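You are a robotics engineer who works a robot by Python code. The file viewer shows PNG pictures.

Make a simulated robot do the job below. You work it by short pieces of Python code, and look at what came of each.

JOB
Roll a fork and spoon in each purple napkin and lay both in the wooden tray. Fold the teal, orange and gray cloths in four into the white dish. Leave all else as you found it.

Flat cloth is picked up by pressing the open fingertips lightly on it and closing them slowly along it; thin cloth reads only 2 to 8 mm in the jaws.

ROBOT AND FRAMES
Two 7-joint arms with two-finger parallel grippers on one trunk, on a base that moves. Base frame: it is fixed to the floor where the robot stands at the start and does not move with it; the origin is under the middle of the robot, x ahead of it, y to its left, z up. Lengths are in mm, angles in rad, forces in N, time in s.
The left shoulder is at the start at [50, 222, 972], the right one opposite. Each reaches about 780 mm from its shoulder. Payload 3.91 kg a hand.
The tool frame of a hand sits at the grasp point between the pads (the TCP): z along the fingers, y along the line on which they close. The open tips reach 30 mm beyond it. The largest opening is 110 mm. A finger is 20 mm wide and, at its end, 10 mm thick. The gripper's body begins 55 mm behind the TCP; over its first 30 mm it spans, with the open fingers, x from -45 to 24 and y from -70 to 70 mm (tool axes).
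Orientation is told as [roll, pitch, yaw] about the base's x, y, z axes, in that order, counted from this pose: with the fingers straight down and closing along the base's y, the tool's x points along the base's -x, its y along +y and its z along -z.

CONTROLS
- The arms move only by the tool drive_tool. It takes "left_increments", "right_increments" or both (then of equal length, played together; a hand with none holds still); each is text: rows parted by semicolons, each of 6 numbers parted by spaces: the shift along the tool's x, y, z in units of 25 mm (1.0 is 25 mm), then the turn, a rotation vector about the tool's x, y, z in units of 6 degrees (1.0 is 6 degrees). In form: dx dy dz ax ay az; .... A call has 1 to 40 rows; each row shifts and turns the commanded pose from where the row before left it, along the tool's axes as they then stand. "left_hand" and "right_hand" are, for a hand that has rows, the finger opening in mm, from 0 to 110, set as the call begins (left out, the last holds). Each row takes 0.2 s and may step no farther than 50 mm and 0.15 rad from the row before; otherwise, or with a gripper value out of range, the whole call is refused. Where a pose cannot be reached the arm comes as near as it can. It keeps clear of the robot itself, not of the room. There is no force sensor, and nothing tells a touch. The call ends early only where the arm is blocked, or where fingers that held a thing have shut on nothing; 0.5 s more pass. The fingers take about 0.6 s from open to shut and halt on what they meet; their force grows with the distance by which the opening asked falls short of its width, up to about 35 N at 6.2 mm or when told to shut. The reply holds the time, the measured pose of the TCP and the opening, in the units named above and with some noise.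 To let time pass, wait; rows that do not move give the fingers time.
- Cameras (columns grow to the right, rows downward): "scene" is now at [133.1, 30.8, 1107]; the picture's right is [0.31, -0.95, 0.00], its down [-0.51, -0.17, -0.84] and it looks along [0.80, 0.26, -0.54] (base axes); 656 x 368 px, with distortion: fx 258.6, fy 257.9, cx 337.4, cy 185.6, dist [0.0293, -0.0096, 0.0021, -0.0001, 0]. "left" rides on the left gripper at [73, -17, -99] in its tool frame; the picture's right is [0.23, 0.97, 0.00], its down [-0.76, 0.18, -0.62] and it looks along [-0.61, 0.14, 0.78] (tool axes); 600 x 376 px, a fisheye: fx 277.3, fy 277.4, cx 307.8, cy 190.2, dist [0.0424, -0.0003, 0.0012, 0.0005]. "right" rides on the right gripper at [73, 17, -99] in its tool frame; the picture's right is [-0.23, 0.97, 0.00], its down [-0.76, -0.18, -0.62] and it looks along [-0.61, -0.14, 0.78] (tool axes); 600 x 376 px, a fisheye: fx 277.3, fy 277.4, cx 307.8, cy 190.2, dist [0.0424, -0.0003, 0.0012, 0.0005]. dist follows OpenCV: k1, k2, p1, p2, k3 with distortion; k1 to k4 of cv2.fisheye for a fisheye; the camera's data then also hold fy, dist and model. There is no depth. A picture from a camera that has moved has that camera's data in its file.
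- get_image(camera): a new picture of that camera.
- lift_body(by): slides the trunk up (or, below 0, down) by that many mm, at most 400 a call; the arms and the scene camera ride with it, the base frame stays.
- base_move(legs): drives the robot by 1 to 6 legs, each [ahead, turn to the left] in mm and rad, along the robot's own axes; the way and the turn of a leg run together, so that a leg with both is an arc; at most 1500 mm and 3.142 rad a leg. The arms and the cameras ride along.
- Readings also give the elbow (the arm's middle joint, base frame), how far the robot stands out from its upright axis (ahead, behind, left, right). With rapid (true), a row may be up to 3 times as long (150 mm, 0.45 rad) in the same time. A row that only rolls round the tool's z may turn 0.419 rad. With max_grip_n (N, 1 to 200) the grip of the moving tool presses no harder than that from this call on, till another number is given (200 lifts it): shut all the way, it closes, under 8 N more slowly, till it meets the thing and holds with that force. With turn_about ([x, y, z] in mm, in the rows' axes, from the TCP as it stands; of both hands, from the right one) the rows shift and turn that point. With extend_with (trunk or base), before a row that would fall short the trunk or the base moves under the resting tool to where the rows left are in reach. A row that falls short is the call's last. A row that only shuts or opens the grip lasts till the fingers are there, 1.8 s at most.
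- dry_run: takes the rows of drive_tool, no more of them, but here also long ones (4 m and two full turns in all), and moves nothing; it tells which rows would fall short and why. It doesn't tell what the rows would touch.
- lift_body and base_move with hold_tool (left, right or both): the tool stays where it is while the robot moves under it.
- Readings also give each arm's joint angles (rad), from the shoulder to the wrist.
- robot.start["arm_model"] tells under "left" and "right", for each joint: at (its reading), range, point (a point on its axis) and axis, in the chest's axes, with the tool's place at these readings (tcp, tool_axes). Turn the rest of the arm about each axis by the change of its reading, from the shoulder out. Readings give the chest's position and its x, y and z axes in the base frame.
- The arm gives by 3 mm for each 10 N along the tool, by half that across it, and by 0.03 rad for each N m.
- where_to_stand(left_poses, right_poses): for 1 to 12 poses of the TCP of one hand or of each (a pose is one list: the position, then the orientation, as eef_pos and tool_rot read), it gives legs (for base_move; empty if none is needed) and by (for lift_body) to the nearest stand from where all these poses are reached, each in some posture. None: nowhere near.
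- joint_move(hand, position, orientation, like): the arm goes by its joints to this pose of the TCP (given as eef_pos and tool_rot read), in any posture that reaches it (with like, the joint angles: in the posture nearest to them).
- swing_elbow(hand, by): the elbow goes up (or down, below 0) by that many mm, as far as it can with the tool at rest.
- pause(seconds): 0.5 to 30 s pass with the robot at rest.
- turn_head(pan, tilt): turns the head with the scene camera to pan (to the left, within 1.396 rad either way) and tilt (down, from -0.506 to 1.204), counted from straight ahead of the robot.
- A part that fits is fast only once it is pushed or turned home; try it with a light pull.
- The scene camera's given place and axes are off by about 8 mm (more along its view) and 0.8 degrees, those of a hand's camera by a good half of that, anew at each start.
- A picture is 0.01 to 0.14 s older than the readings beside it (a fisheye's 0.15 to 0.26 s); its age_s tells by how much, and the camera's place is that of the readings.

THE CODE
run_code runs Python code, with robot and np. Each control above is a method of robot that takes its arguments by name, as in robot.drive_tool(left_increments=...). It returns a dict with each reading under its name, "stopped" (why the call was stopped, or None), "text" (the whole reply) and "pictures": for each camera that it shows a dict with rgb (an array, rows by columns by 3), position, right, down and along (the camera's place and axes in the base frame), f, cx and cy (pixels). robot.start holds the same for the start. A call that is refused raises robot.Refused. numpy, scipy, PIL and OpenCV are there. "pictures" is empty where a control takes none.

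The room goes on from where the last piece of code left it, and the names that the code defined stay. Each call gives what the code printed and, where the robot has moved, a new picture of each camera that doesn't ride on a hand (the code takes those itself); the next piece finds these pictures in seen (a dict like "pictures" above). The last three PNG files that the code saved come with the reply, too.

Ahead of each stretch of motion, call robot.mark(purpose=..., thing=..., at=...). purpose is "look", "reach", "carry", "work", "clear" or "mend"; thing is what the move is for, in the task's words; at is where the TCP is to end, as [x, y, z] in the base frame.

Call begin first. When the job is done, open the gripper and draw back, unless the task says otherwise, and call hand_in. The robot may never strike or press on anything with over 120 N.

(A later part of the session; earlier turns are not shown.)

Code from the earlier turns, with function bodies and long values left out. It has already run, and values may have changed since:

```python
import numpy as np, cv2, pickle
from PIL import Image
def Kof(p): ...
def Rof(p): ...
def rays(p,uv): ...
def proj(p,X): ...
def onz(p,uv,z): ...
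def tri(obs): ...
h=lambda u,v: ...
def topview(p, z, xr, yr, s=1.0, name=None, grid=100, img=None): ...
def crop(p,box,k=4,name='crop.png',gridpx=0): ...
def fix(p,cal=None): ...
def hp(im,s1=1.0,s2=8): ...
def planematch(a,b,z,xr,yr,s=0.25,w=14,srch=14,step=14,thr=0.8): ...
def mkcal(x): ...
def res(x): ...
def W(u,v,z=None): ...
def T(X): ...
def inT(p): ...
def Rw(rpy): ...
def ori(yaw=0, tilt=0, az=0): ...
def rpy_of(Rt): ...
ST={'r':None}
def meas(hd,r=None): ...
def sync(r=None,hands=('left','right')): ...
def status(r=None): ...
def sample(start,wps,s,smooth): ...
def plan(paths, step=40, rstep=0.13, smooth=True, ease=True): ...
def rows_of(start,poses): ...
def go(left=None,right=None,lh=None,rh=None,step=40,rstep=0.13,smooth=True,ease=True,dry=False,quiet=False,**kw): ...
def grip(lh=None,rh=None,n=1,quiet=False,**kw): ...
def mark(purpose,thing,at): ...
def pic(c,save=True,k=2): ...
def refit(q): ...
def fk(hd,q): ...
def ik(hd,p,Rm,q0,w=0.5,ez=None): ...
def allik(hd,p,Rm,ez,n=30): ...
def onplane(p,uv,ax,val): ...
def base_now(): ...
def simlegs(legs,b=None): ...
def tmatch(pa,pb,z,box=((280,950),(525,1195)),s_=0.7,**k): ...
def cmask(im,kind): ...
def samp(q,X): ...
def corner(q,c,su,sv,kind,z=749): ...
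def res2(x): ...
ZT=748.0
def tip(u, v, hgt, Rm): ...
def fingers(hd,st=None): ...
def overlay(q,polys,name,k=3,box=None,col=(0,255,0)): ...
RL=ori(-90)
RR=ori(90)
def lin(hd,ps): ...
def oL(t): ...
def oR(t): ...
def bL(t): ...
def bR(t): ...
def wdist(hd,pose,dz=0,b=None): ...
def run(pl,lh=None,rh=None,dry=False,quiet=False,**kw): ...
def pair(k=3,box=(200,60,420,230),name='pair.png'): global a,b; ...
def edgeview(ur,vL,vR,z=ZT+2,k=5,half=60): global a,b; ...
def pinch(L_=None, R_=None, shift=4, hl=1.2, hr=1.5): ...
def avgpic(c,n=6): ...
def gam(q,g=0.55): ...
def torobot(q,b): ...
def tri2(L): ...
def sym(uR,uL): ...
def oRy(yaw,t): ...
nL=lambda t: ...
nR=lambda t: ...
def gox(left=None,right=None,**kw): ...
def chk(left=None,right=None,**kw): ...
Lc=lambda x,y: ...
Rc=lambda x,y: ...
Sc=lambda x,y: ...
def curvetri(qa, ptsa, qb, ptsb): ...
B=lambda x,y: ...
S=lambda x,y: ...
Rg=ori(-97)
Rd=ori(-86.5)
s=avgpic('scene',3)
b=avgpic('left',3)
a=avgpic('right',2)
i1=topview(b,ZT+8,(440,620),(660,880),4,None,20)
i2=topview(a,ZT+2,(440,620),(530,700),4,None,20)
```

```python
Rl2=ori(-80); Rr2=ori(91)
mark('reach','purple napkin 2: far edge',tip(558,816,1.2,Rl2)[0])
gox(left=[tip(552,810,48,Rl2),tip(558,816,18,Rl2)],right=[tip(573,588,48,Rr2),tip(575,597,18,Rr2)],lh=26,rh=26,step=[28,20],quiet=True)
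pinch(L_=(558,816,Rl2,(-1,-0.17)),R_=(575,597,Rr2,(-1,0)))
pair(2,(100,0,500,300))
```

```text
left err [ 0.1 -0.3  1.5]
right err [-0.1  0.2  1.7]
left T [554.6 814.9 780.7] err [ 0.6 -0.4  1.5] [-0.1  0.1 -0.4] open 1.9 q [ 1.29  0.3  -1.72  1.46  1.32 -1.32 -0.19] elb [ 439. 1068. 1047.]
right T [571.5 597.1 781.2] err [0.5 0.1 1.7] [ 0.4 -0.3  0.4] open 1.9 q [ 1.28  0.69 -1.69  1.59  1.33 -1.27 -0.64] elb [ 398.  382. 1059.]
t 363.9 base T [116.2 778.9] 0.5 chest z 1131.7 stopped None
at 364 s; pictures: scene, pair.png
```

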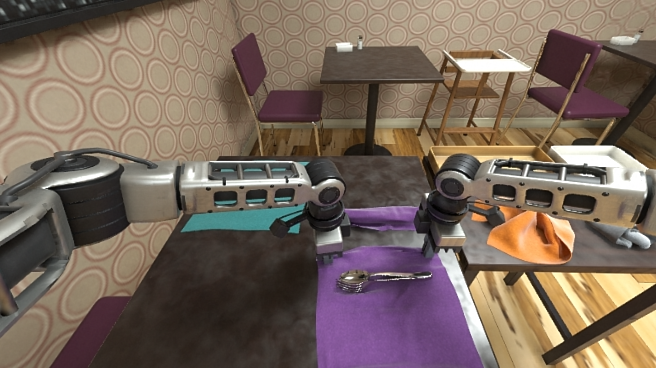

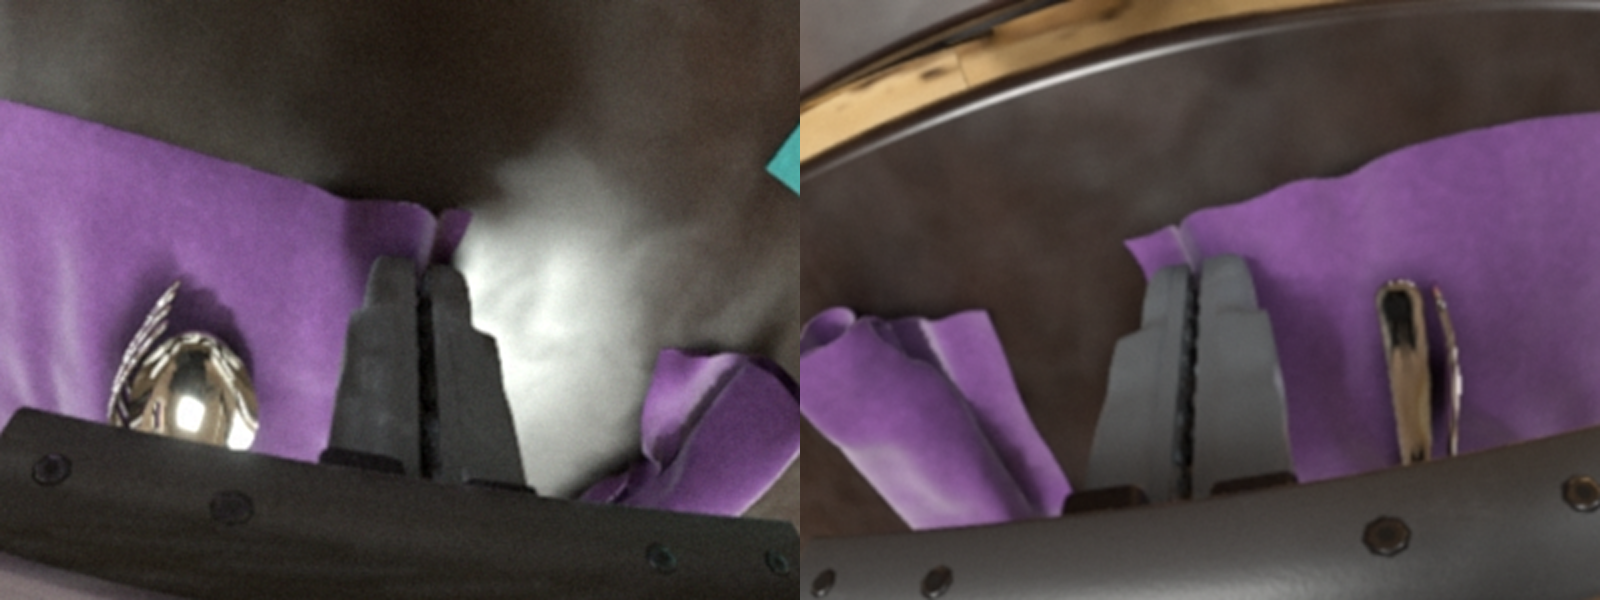

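```python
Lp=[tip(550,814.5,15,ori(-82,8,0)),tip(536,814,29,ori(-85,18,0)),tip(517,813.5,33,ori(-88,28,0)),tip(500,813,31,oL(35))]
Rp=[tip(565,597.5,19,oR(8)),tip(544,598,39,oR(18)),tip(513,599,39,oR(28)),tip(486,599.5,23,oR(35))]
mark('work','purple napkin 2: fold the flap over fork and spoon',Lp[-1][0])
gox(left=Lp,right=Rp,step=16,max_grip_n=15)
s=avgpic('scene',2)
topview(s,ZT+15,(400,640),(540,880),3,'top.png',50)
pair(2,(100,0,500,300))
```

```text
left T [482.4 812.6 803.8] err [-0.4 -0.4  0.2] [-0.3  0.3 -0.3] open 1.9 q [ 1.31  0.34 -1.98  2.09  0.51 -1.49  0.4 ] elb [ 436. 1081. 1049.]
right T [468.2 598.7 795.3] err [-0.6 -0.8 -0.3] [ 0.2 -0.   0.1] open 1.9 q [ 1.09  0.95 -1.86  2.33  0.24 -1.32  0.12] elb [ 331.  324. 1039.]
t 366.2 base T [116.2 778.9] 0.5 chest z 1131.3 stopped None
at 366 s; pictures: scene, top.png, pair.png
```

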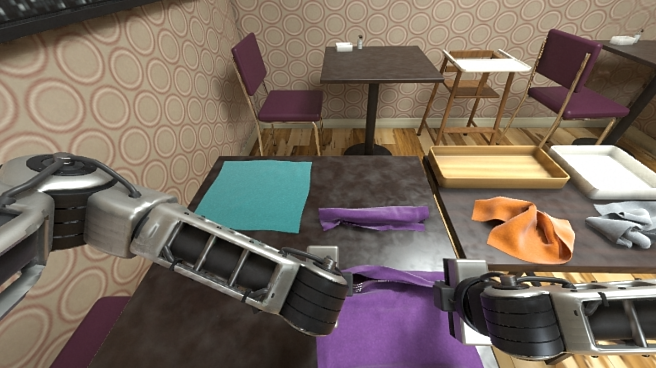

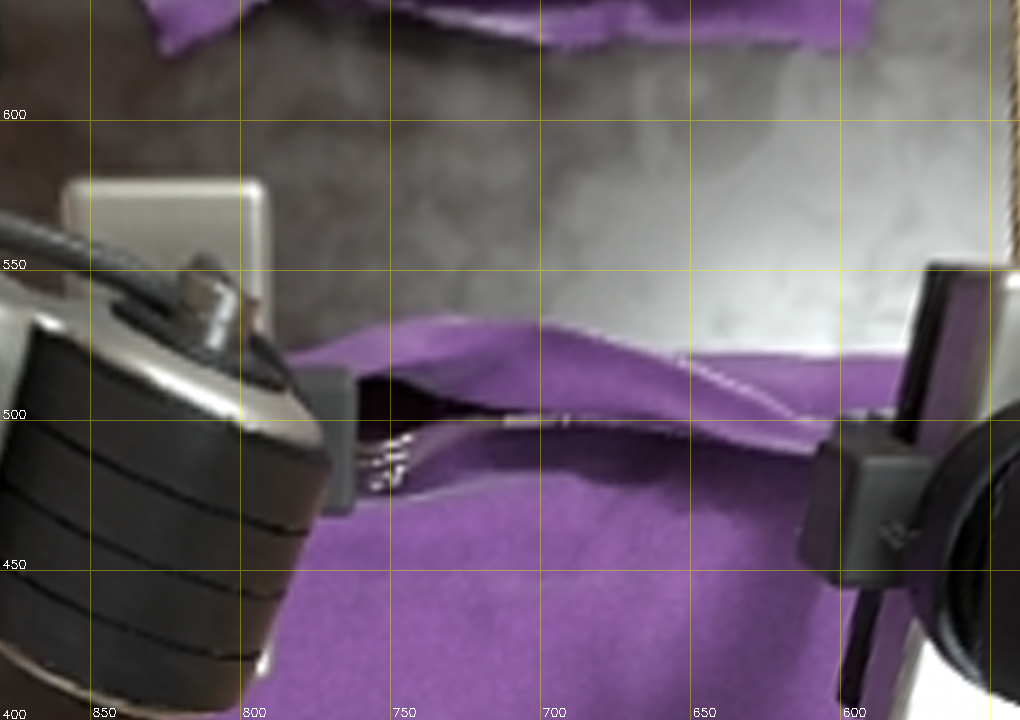

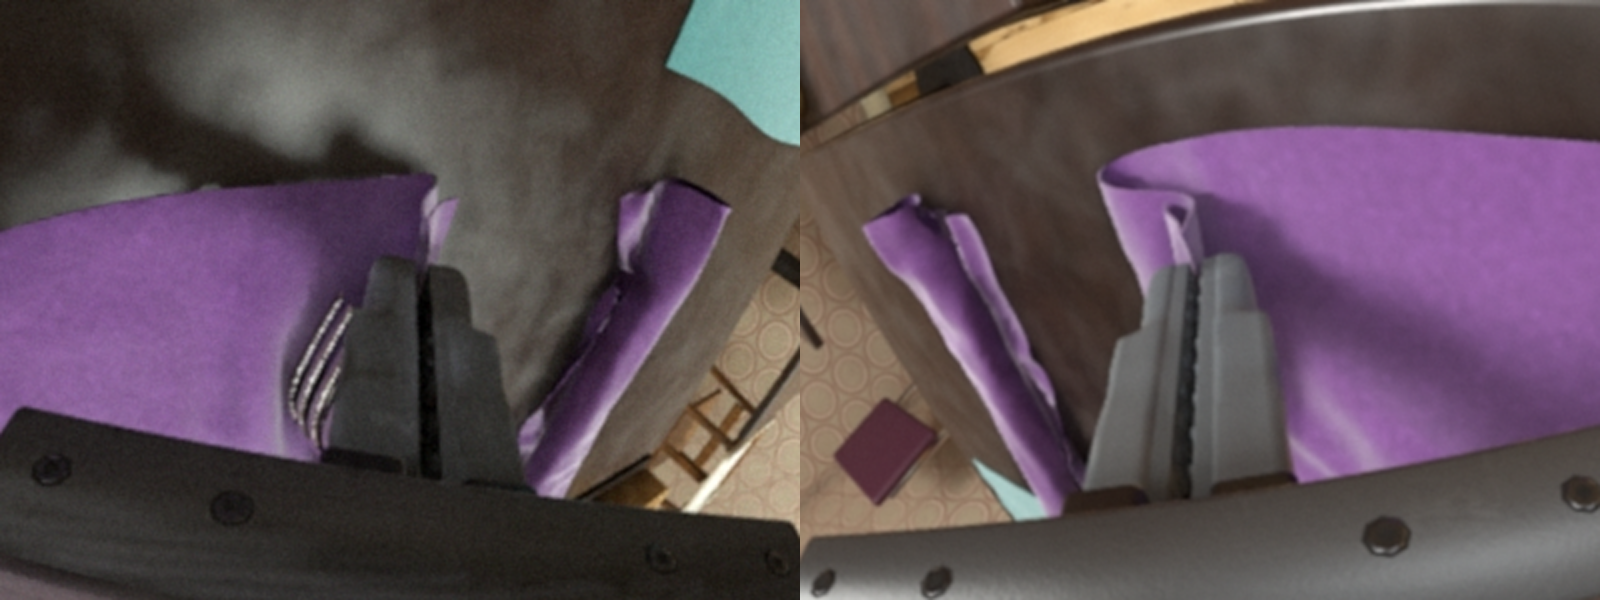

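```python
run({'left':[tip(496,813,30,oL(35)),tip(490,813,27,oL(35)),tip(488,813,25,oL(35))],'right':[tip(485,600,21,oR(35)),tip(484,600.5,20,oR(35)),tip(484,600.5,19,oR(35))]},quiet=True)
mark('clear','purple napkin 2',tip(465,816,55,oL(30))[0])
run({'left':[tip(487,813.5,25,oL(35)),tip(486,814,26,oL(35)),tip(485,814,27,oL(35))],'right':[tip(483,600,20,oR(35)),tip(482,600,21,oR(35)),tip(481,600,22,oR(35))]},lh=26,rh=26,quiet=True)
mark('reach','purple napkin 2: near edge',tip(365,795,30,RL)[0])
gox(left=[tip(462,815,55,oL(30)),tip(390,800,55,oL(8)),tip(362,792,32,RL)],right=[tip(459,600,52,oR(28)),tip(390,600,55,oR(6)),tip(362,602,32,RR)],step=[22,35,20])
s=avgpic('scene',2)
topview(s,ZT+15,(360,640),(540,880),3,'top.png',50)
pair(2,(100,0,500,300))
i1=topview(b,ZT+1,(310,560),(740,860),3,None,20); i2=topview(a,ZT+1,(310,560),(550,670),3,None,20)
Image.fromarray(np.hstack([i1,i2])).save('e.png')
```

```text
left T [361.4 792.2 810.8] err [-0.6  0.2  0.8] [-0.2  0.1 -0.1] open 25.9 q [ 1.22  0.31 -1.77  2.15  1.12 -1.5   0.31] elb [ 432. 1072. 1028.]
right T [361.2 600.6 809.9] err [-0.8 -1.4 -0.1] [0.2 0.  0.1] open 25.9 q [ 1.19  0.98 -1.79  2.44  1.02 -1.4  -0.04] elb [ 334.  319. 1059.]
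t 370.4 base T [116.2 778.9] 0.5 chest z 1131.2 stopped None
at 370 s; pictures: scene, top.png, pair.png, e.png
```

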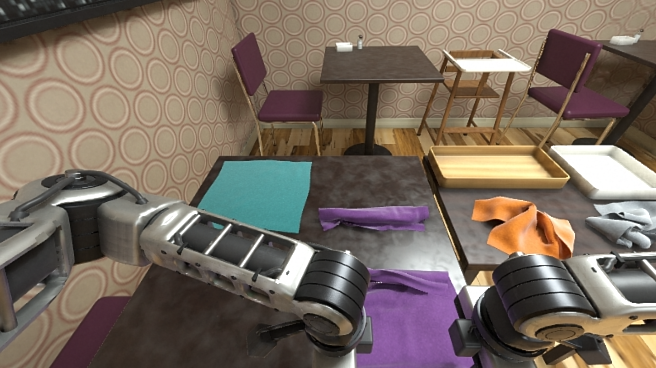

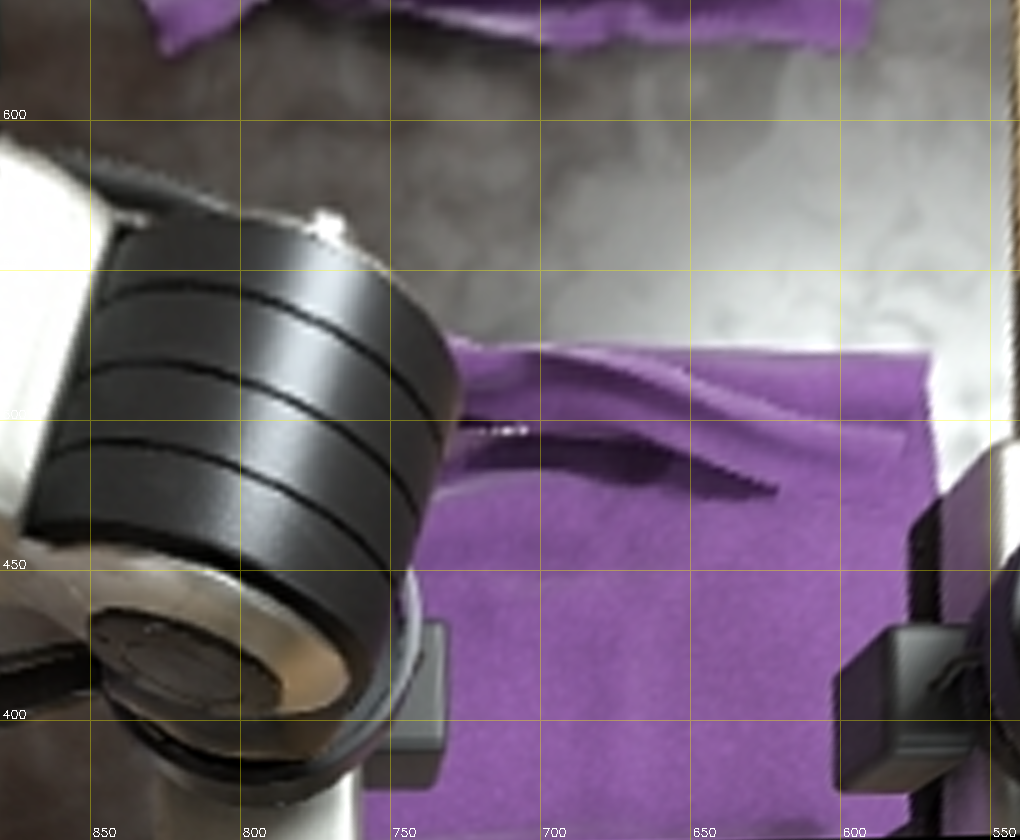

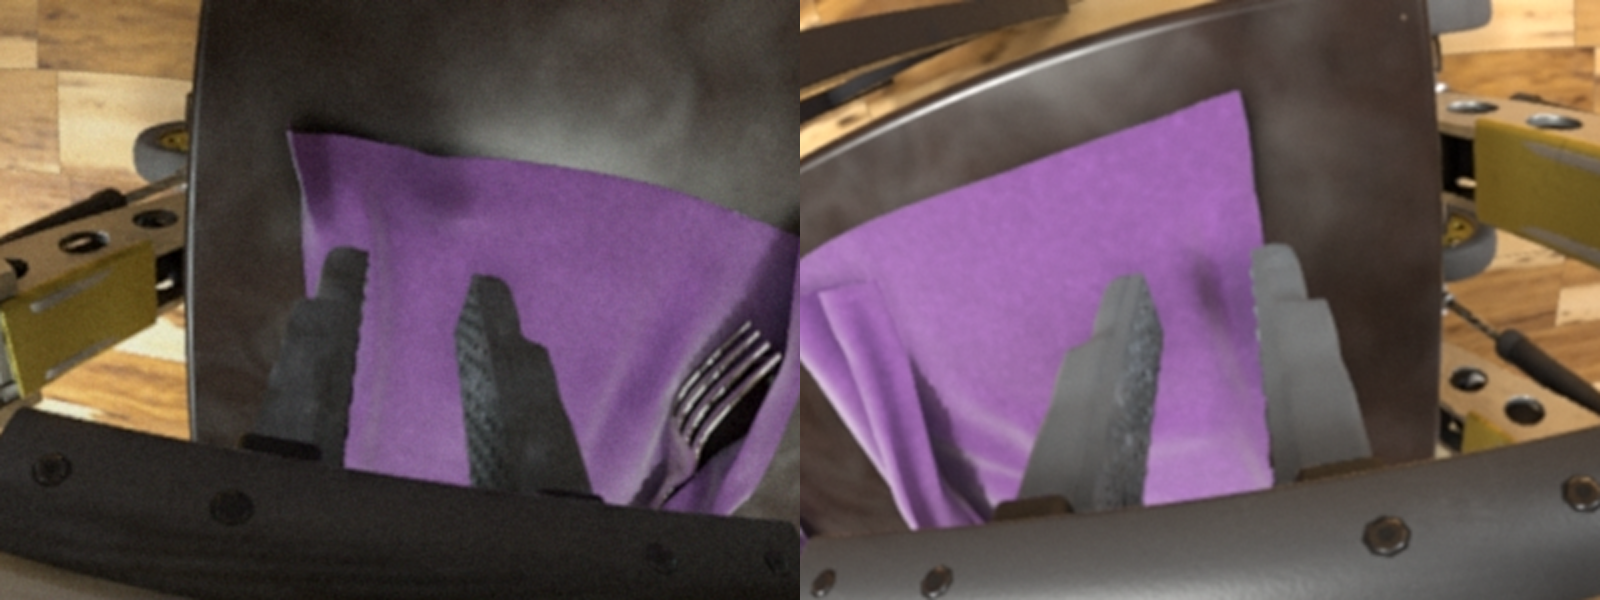

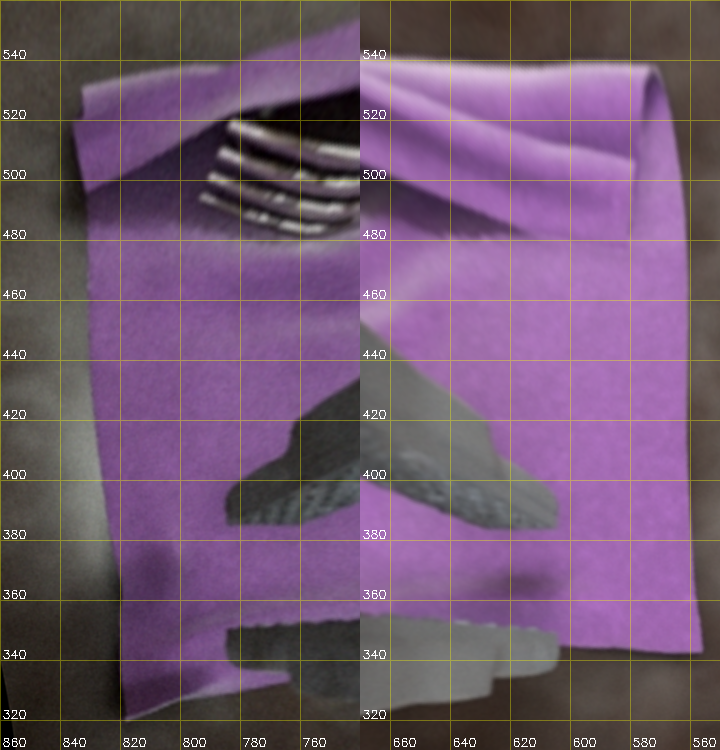

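```python
Rl3=ori(-85); Rr3=ori(92)
gox(left=[tip(349,796,16,Rl3)],right=[tip(362,587,16,Rr3)],step=20,quiet=True)
pinch(L_=(349,796,Rl3,(1,0.08)),R_=(362,587,Rr3,(1,0)))
pair(2,(100,0,500,300))
```

```text
right err [-0.  -1.8 -0.4]
left err [-0.3  0.3  1.8]
right err [ 0.  -1.1  1.7]
left T [352.6 795.9 781. ] err [-0.4 -0.5  1.8] [-0.3  0.5 -0.3] open 1.9 q [ 1.15  0.32 -1.82  2.12  1.04 -1.47  0.39] elb [ 424. 1074. 1009.]
right T [365.1 586.3 781.2] err [-0.9 -0.7  1.7] [0.2 0.1 0.3] open 2.1 q [ 1.14  1.01 -1.83  2.37  0.95 -1.32 -0.14] elb [ 322.  312. 1054.]
t 374.9 base T [116.2 778.9] 0.5 chest z 1131.3 stopped None
at 375 s; pictures: scene, pair.png
```

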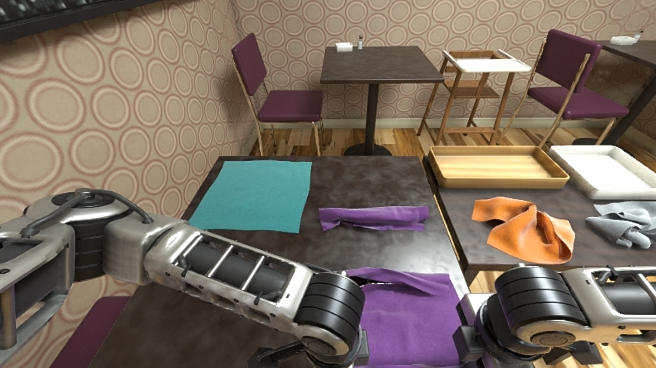

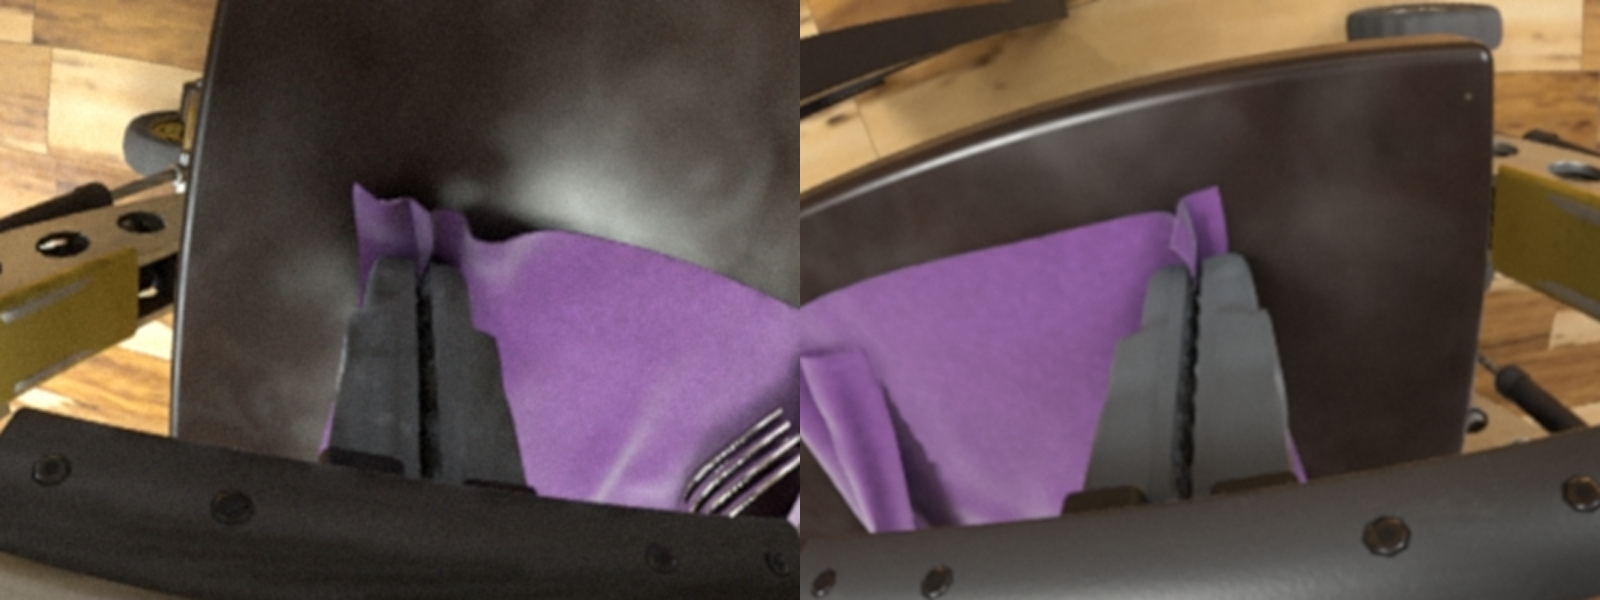

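```python
Lp=[tip(363,797,36,ori(-86)),tip(400,799,90,ori(-88,4,180)),tip(480,802,122,bL(12)),tip(562,804,90,bL(18))]
Rp=[tip(375,588,36,ori(92)),tip(408,590,87,ori(91,4,180)),tip(486,593,117,bR(12)),tip(566,595,86,bR(18))]
mark('work','purple napkin 2: wrap it round fork and spoon',Lp[-1][0])
gox(left=Lp,right=Rp,step=24,max_grip_n=15)
s=avgpic('scene',2)
topview(s,ZT+10,(400,660),(540,880),3,'top.png',50)
pair(2,(100,0,500,300))
```

```text
left T [571.2 803.9 866.6] err [-0.  -0.1  0.1] [-0.2  0.2 -0.1] open 1.9 q [ 1.36  0.17 -1.52  1.14  1.64 -1.68 -0.6 ] elb [ 453. 1030. 1071.]
right T [575.4 594.5 862.4] err [ 0.1 -0.5 -0.1] [-0.1 -0.   0.2] open 1.9 q [ 1.41  0.59 -1.62  1.37  1.69 -1.64 -0.79] elb [ 421.  406. 1090.]
t 378.0 base T [116.2 778.9] 0.5 chest z 1132.1 stopped None
at 378 s; pictures: scene, top.png, pair.png
```

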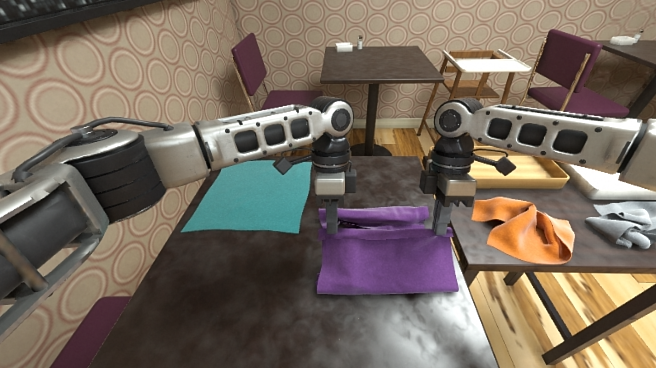

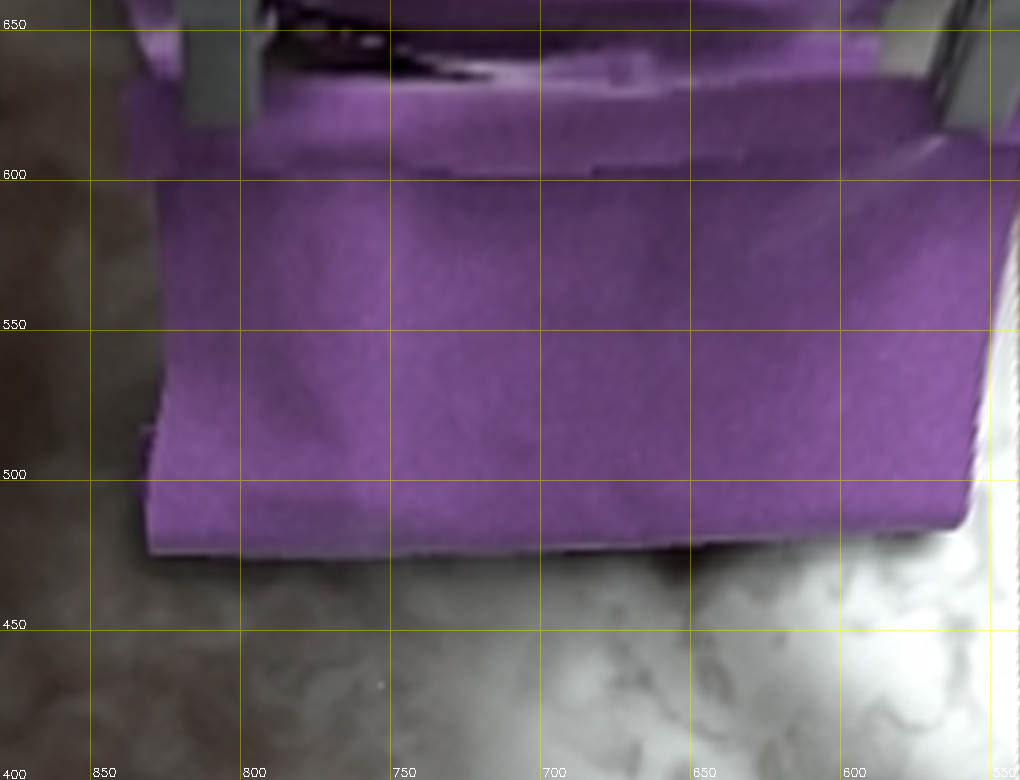

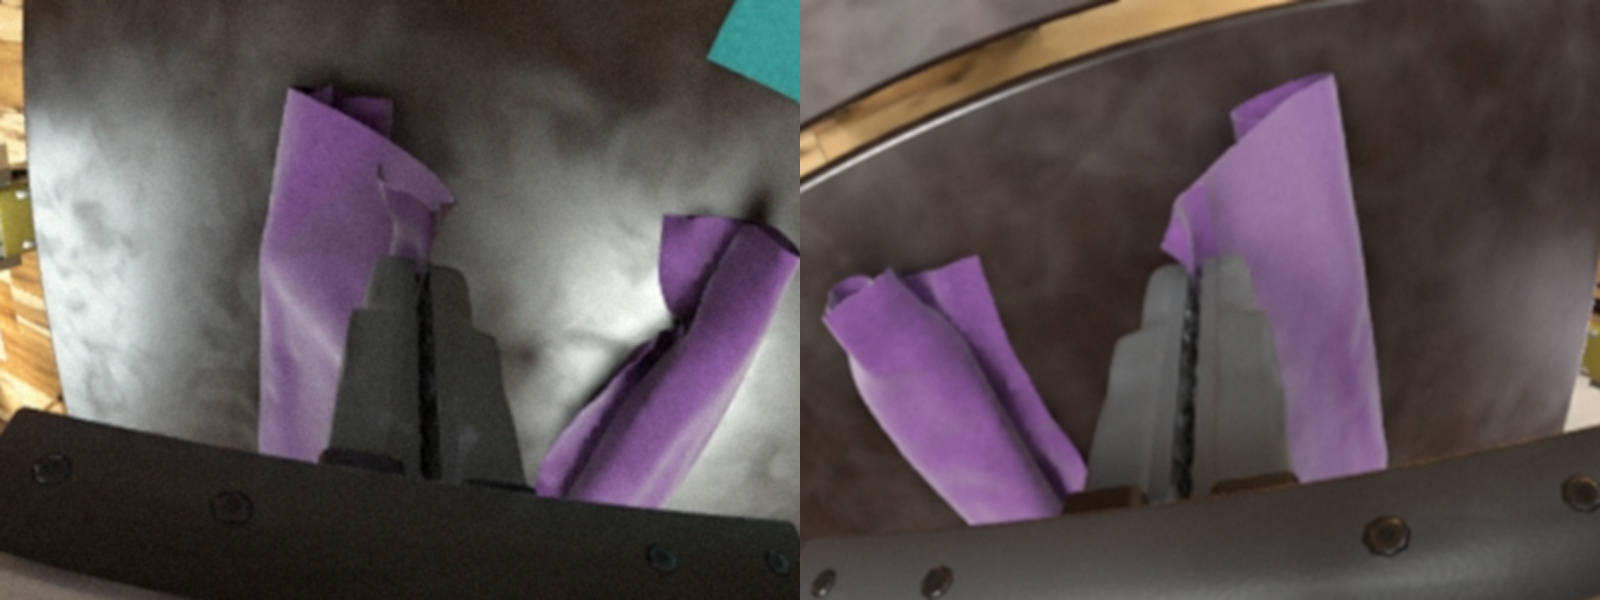

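```python
Lp=[tip(580,804.5,52,bL(19)),tip(587,805,15,bL(20))]
Rp=[tip(587,595.5,50,bR(19)),tip(595,596,13,bR(20))]
gox(left=Lp,right=Rp,step=18,quiet=True)
mark('clear','purple napkin 2',tip(590,807,52,bL(10))[0])
run({'left':[tip(588,805,h,bL(t_)) for h,t_ in((16,19),(17,18),(19,17))],'right':[tip(596,596,h,bR(t_)) for h,t_ in((14,19),(15,18),(17,17))]},lh=26,rh=26,quiet=True)
gox(left=[tip(590,807,55,bL(10))],right=[tip(597,594,55,bR(10))],step=22,quiet=True)
mark('reach','napkin roll 2: both ends',tip(505,818,55,RL)[0])
gox(left=[tip(550,814,68,bL(4)),tip(505,818,58,RL)],right=[tip(555,584,66,bR(4)),tip(508,578,56,RR)],step=28,lh=72,rh=72)
s=avgpic('scene',2)
topview(s,ZT+10,(420,660),(540,880),3,'top.png',50)
pair(2,(100,0,500,300))
i1=topview(b,ZT+5,(450,630),(750,870),4,None,20); i2=topview(a,ZT+5,(450,630),(530,650),4,None,20)
Image.fromarray(np.hstack([i1,i2])).save('e.png')
```

```text
left T [505.1 817.7 836.3] err [ 0.1 -0.3  0.3] [ 0.   0.2 -0.2] open 71.5 q [ 1.34  0.39 -1.65  1.77  1.33 -1.45 -0.18] elb [ 436. 1095. 1066.]
right T [507.2 577.6 834.3] err [-0.8 -0.4  0.3] [0.1 0.  0.2] open 72.2 q [ 1.35  0.9  -1.67  1.96  1.33 -1.37 -0.47] elb [ 363.  335. 1086.]
t 383.0 base T [116.2 778.9] 0.5 chest z 1132.1 stopped None
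at 383 s; pictures: scene, top.png, pair.png, e.png
```

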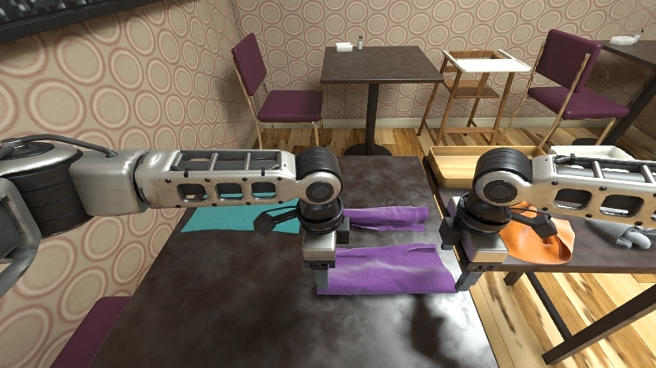

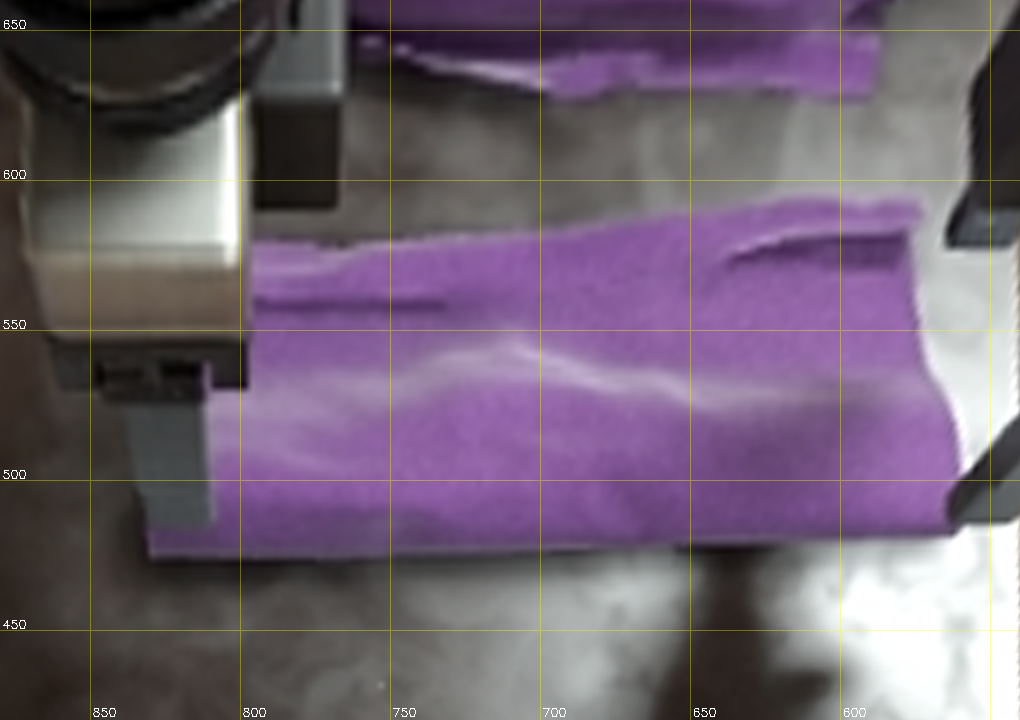

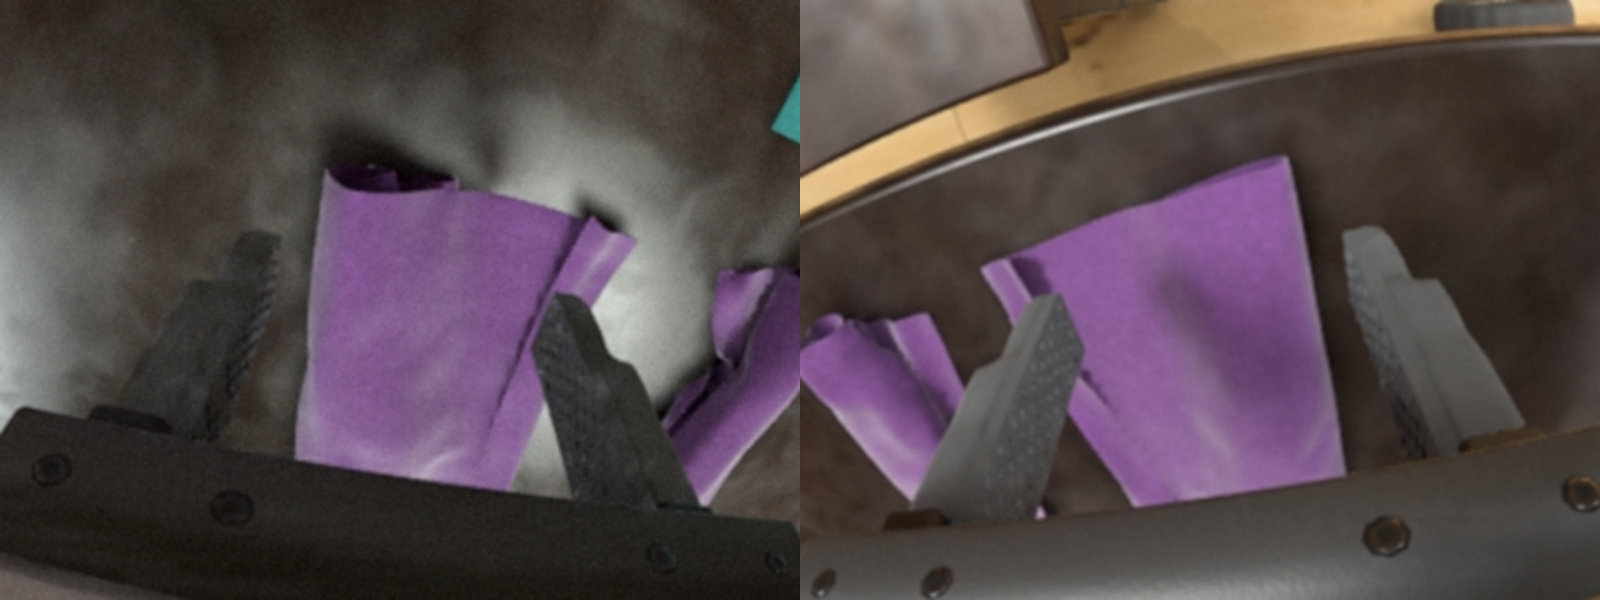

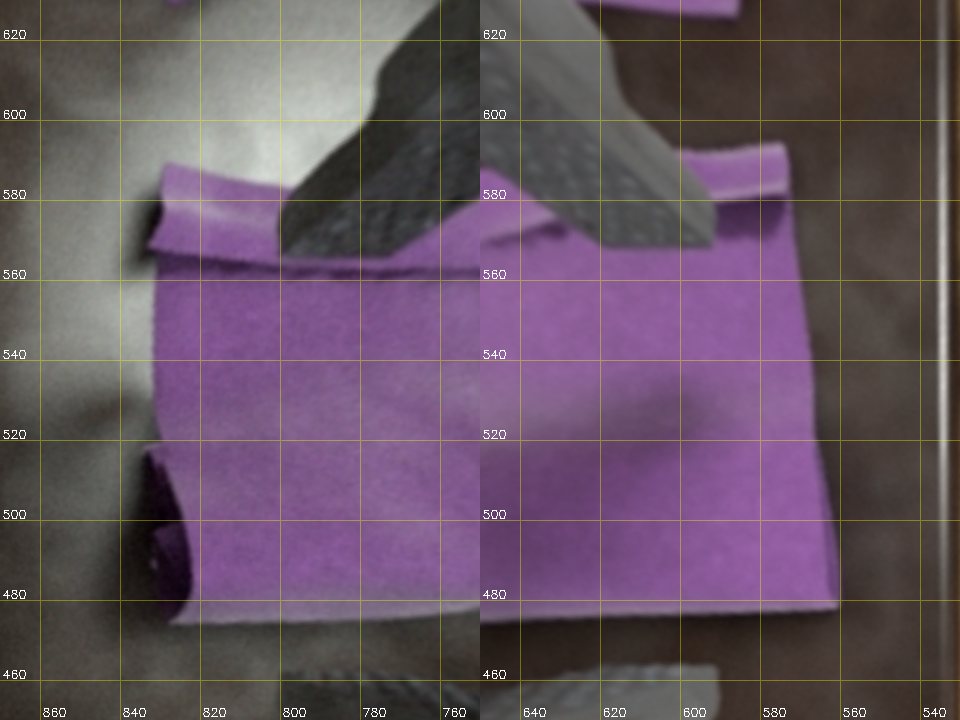

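```python
mark('reach','napkin roll 2: both ends',tip(499,818,1.5,RL)[0])
gox(left=[tip(499,818,10,RL),tip(499,818,1.6,RL)],right=[tip(504,580.5,10,RR),tip(504,580.5,1.6,RR)],step=[20,7],quiet=True)
run({'left':[tip(499+2*f,818-1.0*f,1.6,RL) for f in(.1,.4,.7,1,1,1,1)],'right':[tip(504+3*f,580.5+1.5*f,1.6,RR) for f in(.1,.4,.7,1,1,1,1)]},lh=0,rh=0,max_grip_n=7)
s=avgpic('scene',2)
topview(s,ZT+10,(420,660),(540,880),3,'top.png',50)
pair(2,(100,0,500,300))
```

```text
left err [ 0.2 -0.5  1.2]
right err [ 0.1 -0.8  1.5]
left T [500.3 817.2 780.9] err [-0.7  0.2  1.3] [-0.2  0.2 -0.1] open 7.5 q [ 1.24  0.37 -1.71  1.7   1.23 -1.36 -0.19] elb [ 429. 1090. 1036.]
right T [506.3 581.2 781.2] err [-0.7 -0.8  1.6] [ 0.2 -0.2  0.3] open 6.2 q [ 1.26  0.85 -1.74  1.88  1.24 -1.26 -0.47] elb [ 368.  345. 1065.]
t 390.2 base T [116.2 778.9] 0.5 chest z 1132.6 stopped None
at 391 s; pictures: scene, top.png, pair.png
```

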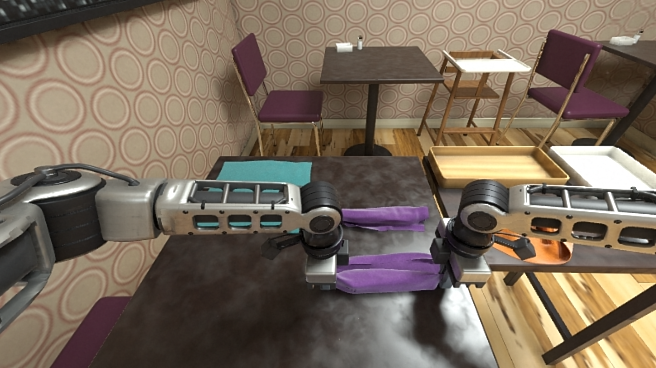

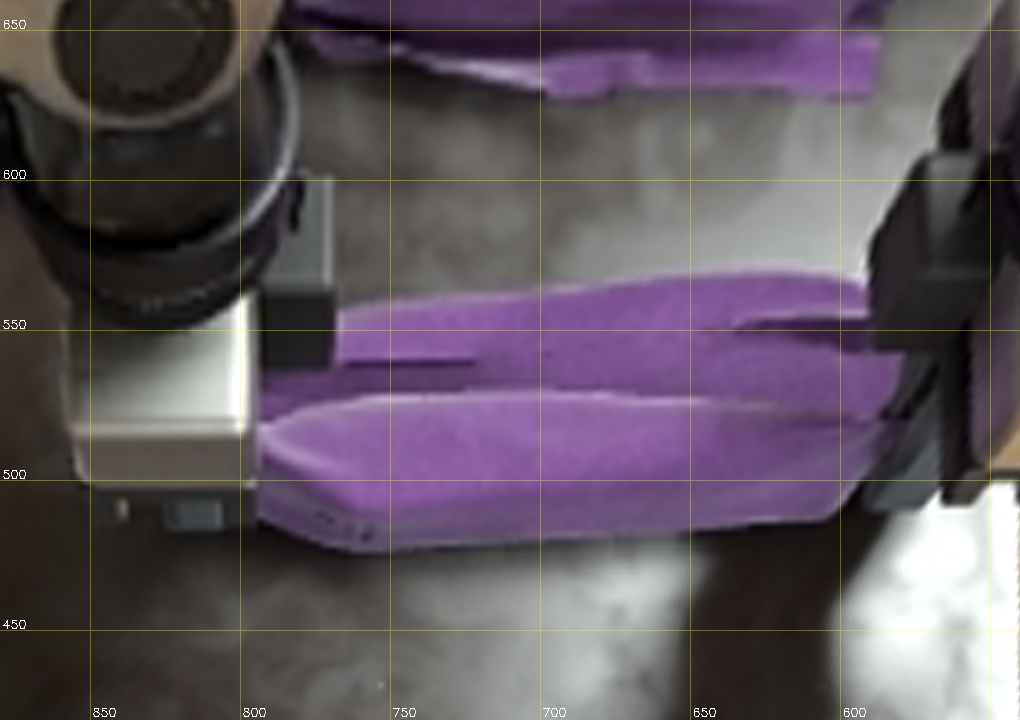

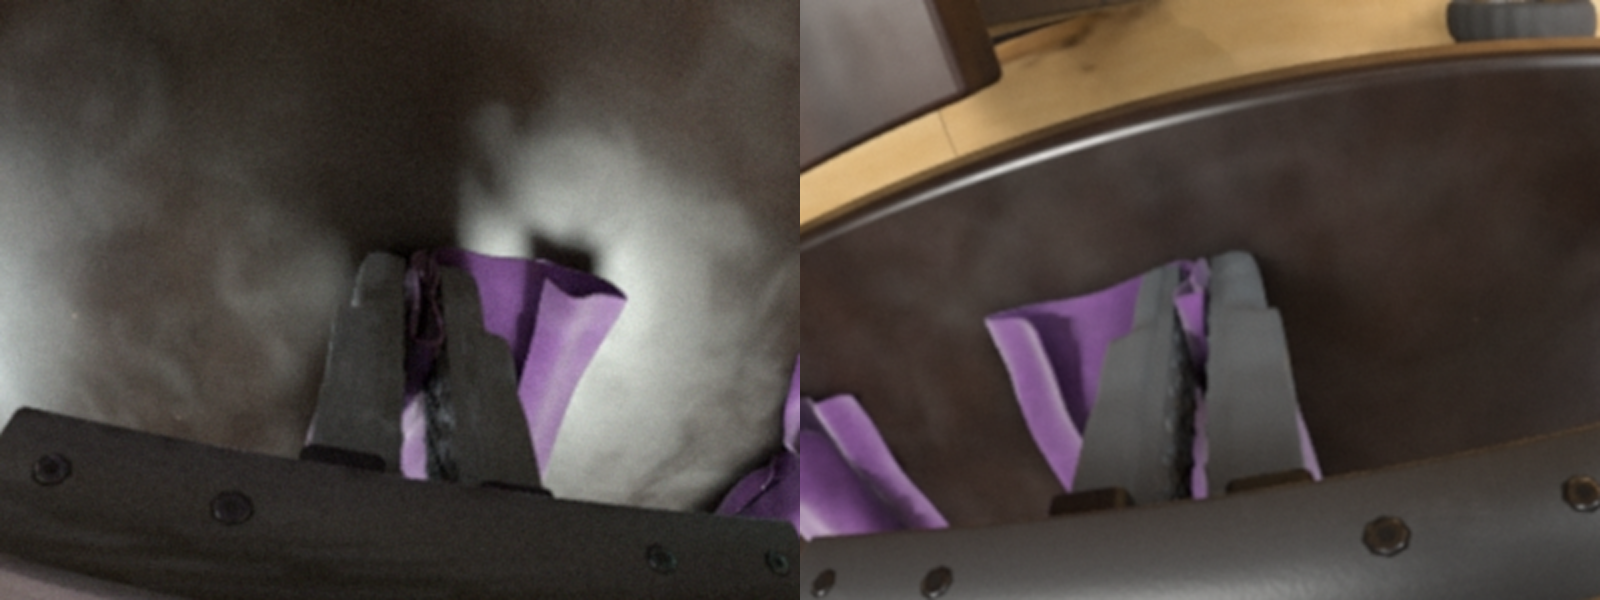

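```python
mark('carry','napkin roll 2',tip(900,458,5,RL)[0])
gox(left=[tip(501,816.5,8,RL),tip(501,817,40,RL),tip(503,835,130,RL)],right=[tip(507,582.5,8,RR),tip(507,584,40,RR),tip(509,602,130,RR)],step=[4,14,28],lh=0,rh=0,max_grip_n=20)
s=avgpic('scene',3)
crop(s,(280,200,480,310),6,'c.png')
pair(2,(100,0,500,376))
print(ST['r']['stands out'])
```

```text
left T [503.4 834.8 909.2] err [ 0.4 -0.2  1.2] [-0.2  0.2 -0.1] open 4.5 q [ 1.45  0.47 -1.55  1.87  1.47 -1.57 -0.18] elb [ 435. 1116. 1100.]
right T [508.3 600.8 908.1] err [-0.7 -1.2  0.1] [0.2 0.1 0.2] open 3.7 q [ 1.49  0.85 -1.6   2.01  1.49 -1.51 -0.41] elb [ 376.  344. 1115.]
t 393.1 base T [116.2 778.9] 0.5 chest z 1132.3 stopped None
[450.0, 290.0, 390.0, 490.0]
at 393 s; pictures: scene, c.png, pair.png
```

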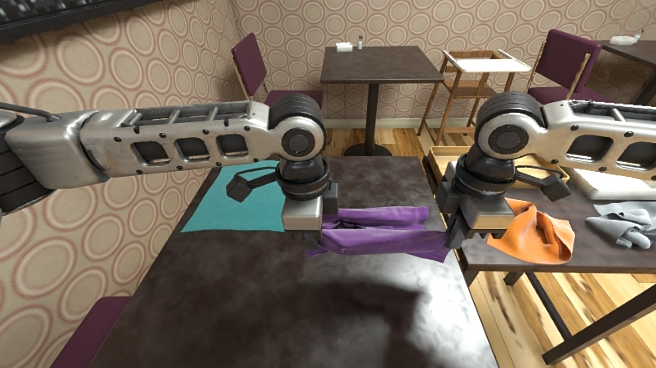

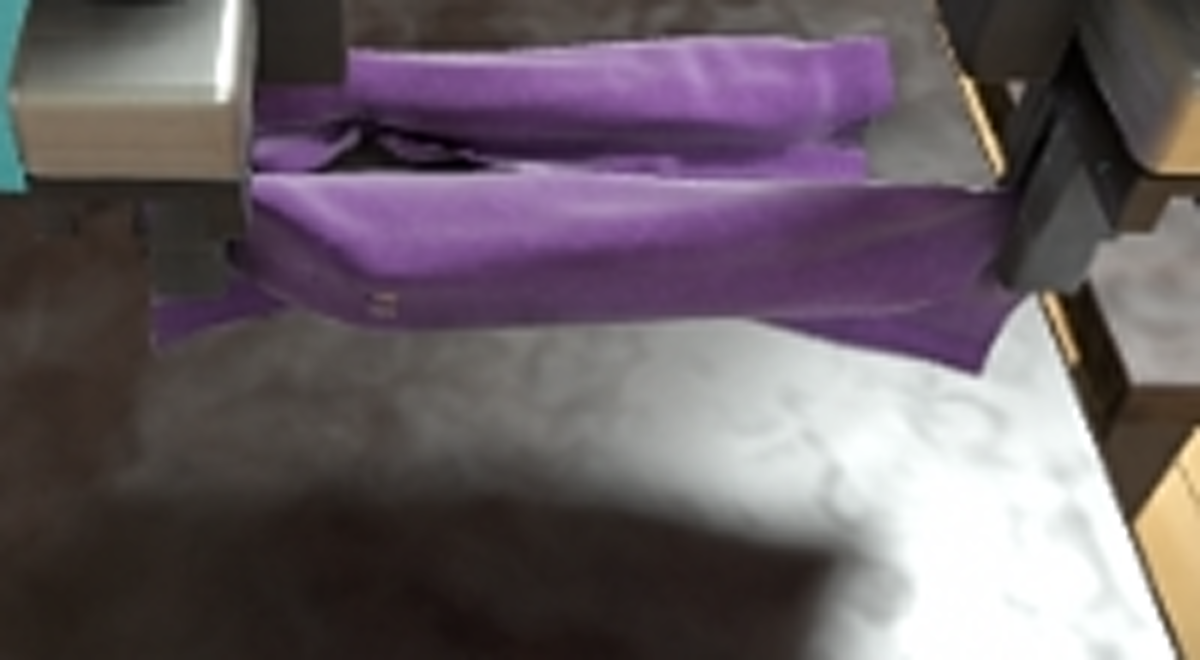

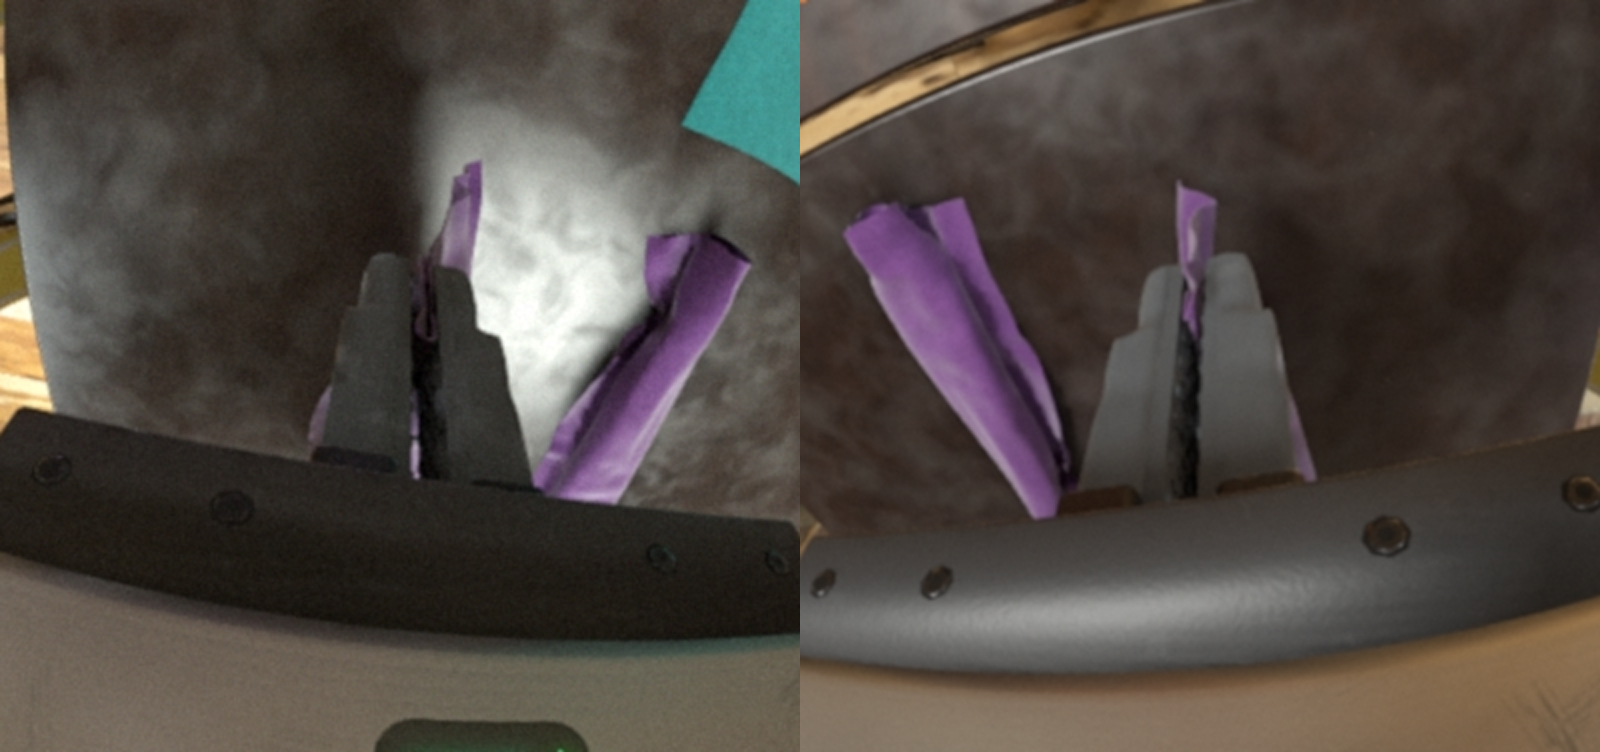

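```python
c0=s['rgb'].copy()
r=robot.base_move(legs=[[-86,0],[0,-0.45]]); sync(r); status(); print(r['text'][:200])
s=avgpic('scene',3)
crop(s,(280,200,480,310),6,'c.png')
r=robot.turn_head(pan=-1.3,tilt=0.45); ST['r']=r
q=pic('scene')
```

```text
left T [405.4 659.8 908.6] err [0. 0. 0.] [0. 0. 0.] open 4.3 q [ 1.45  0.47 -1.55  1.87  1.46 -1.57 -0.18] elb [ 465.  943. 1100.]
right T [308.8 446.7 907.8] err [0. 0. 0.] [0. 0. 0.] open 3.7 q [ 1.49  0.85 -1.6   2.01  1.49 -1.51 -0.41] elb [  79.  272. 1115.]
t 405.4 base T [ 27.8 777.1] -25.2 chest z 1132.3 stopped None
t: 405.4
left_eef_pos: [536.8, 558.1, 908.6]
left_tool_rot: [-0.003, -0.004, -2.234]
left_opening: 4.3
left_joint angles: [1.452, 0.466, -1.548, 1.871, 1.464, -1.569, -0.175]
left_elbow: [655.0, 822.0
at 407 s; pictures: scene, c.png, scene.png
```

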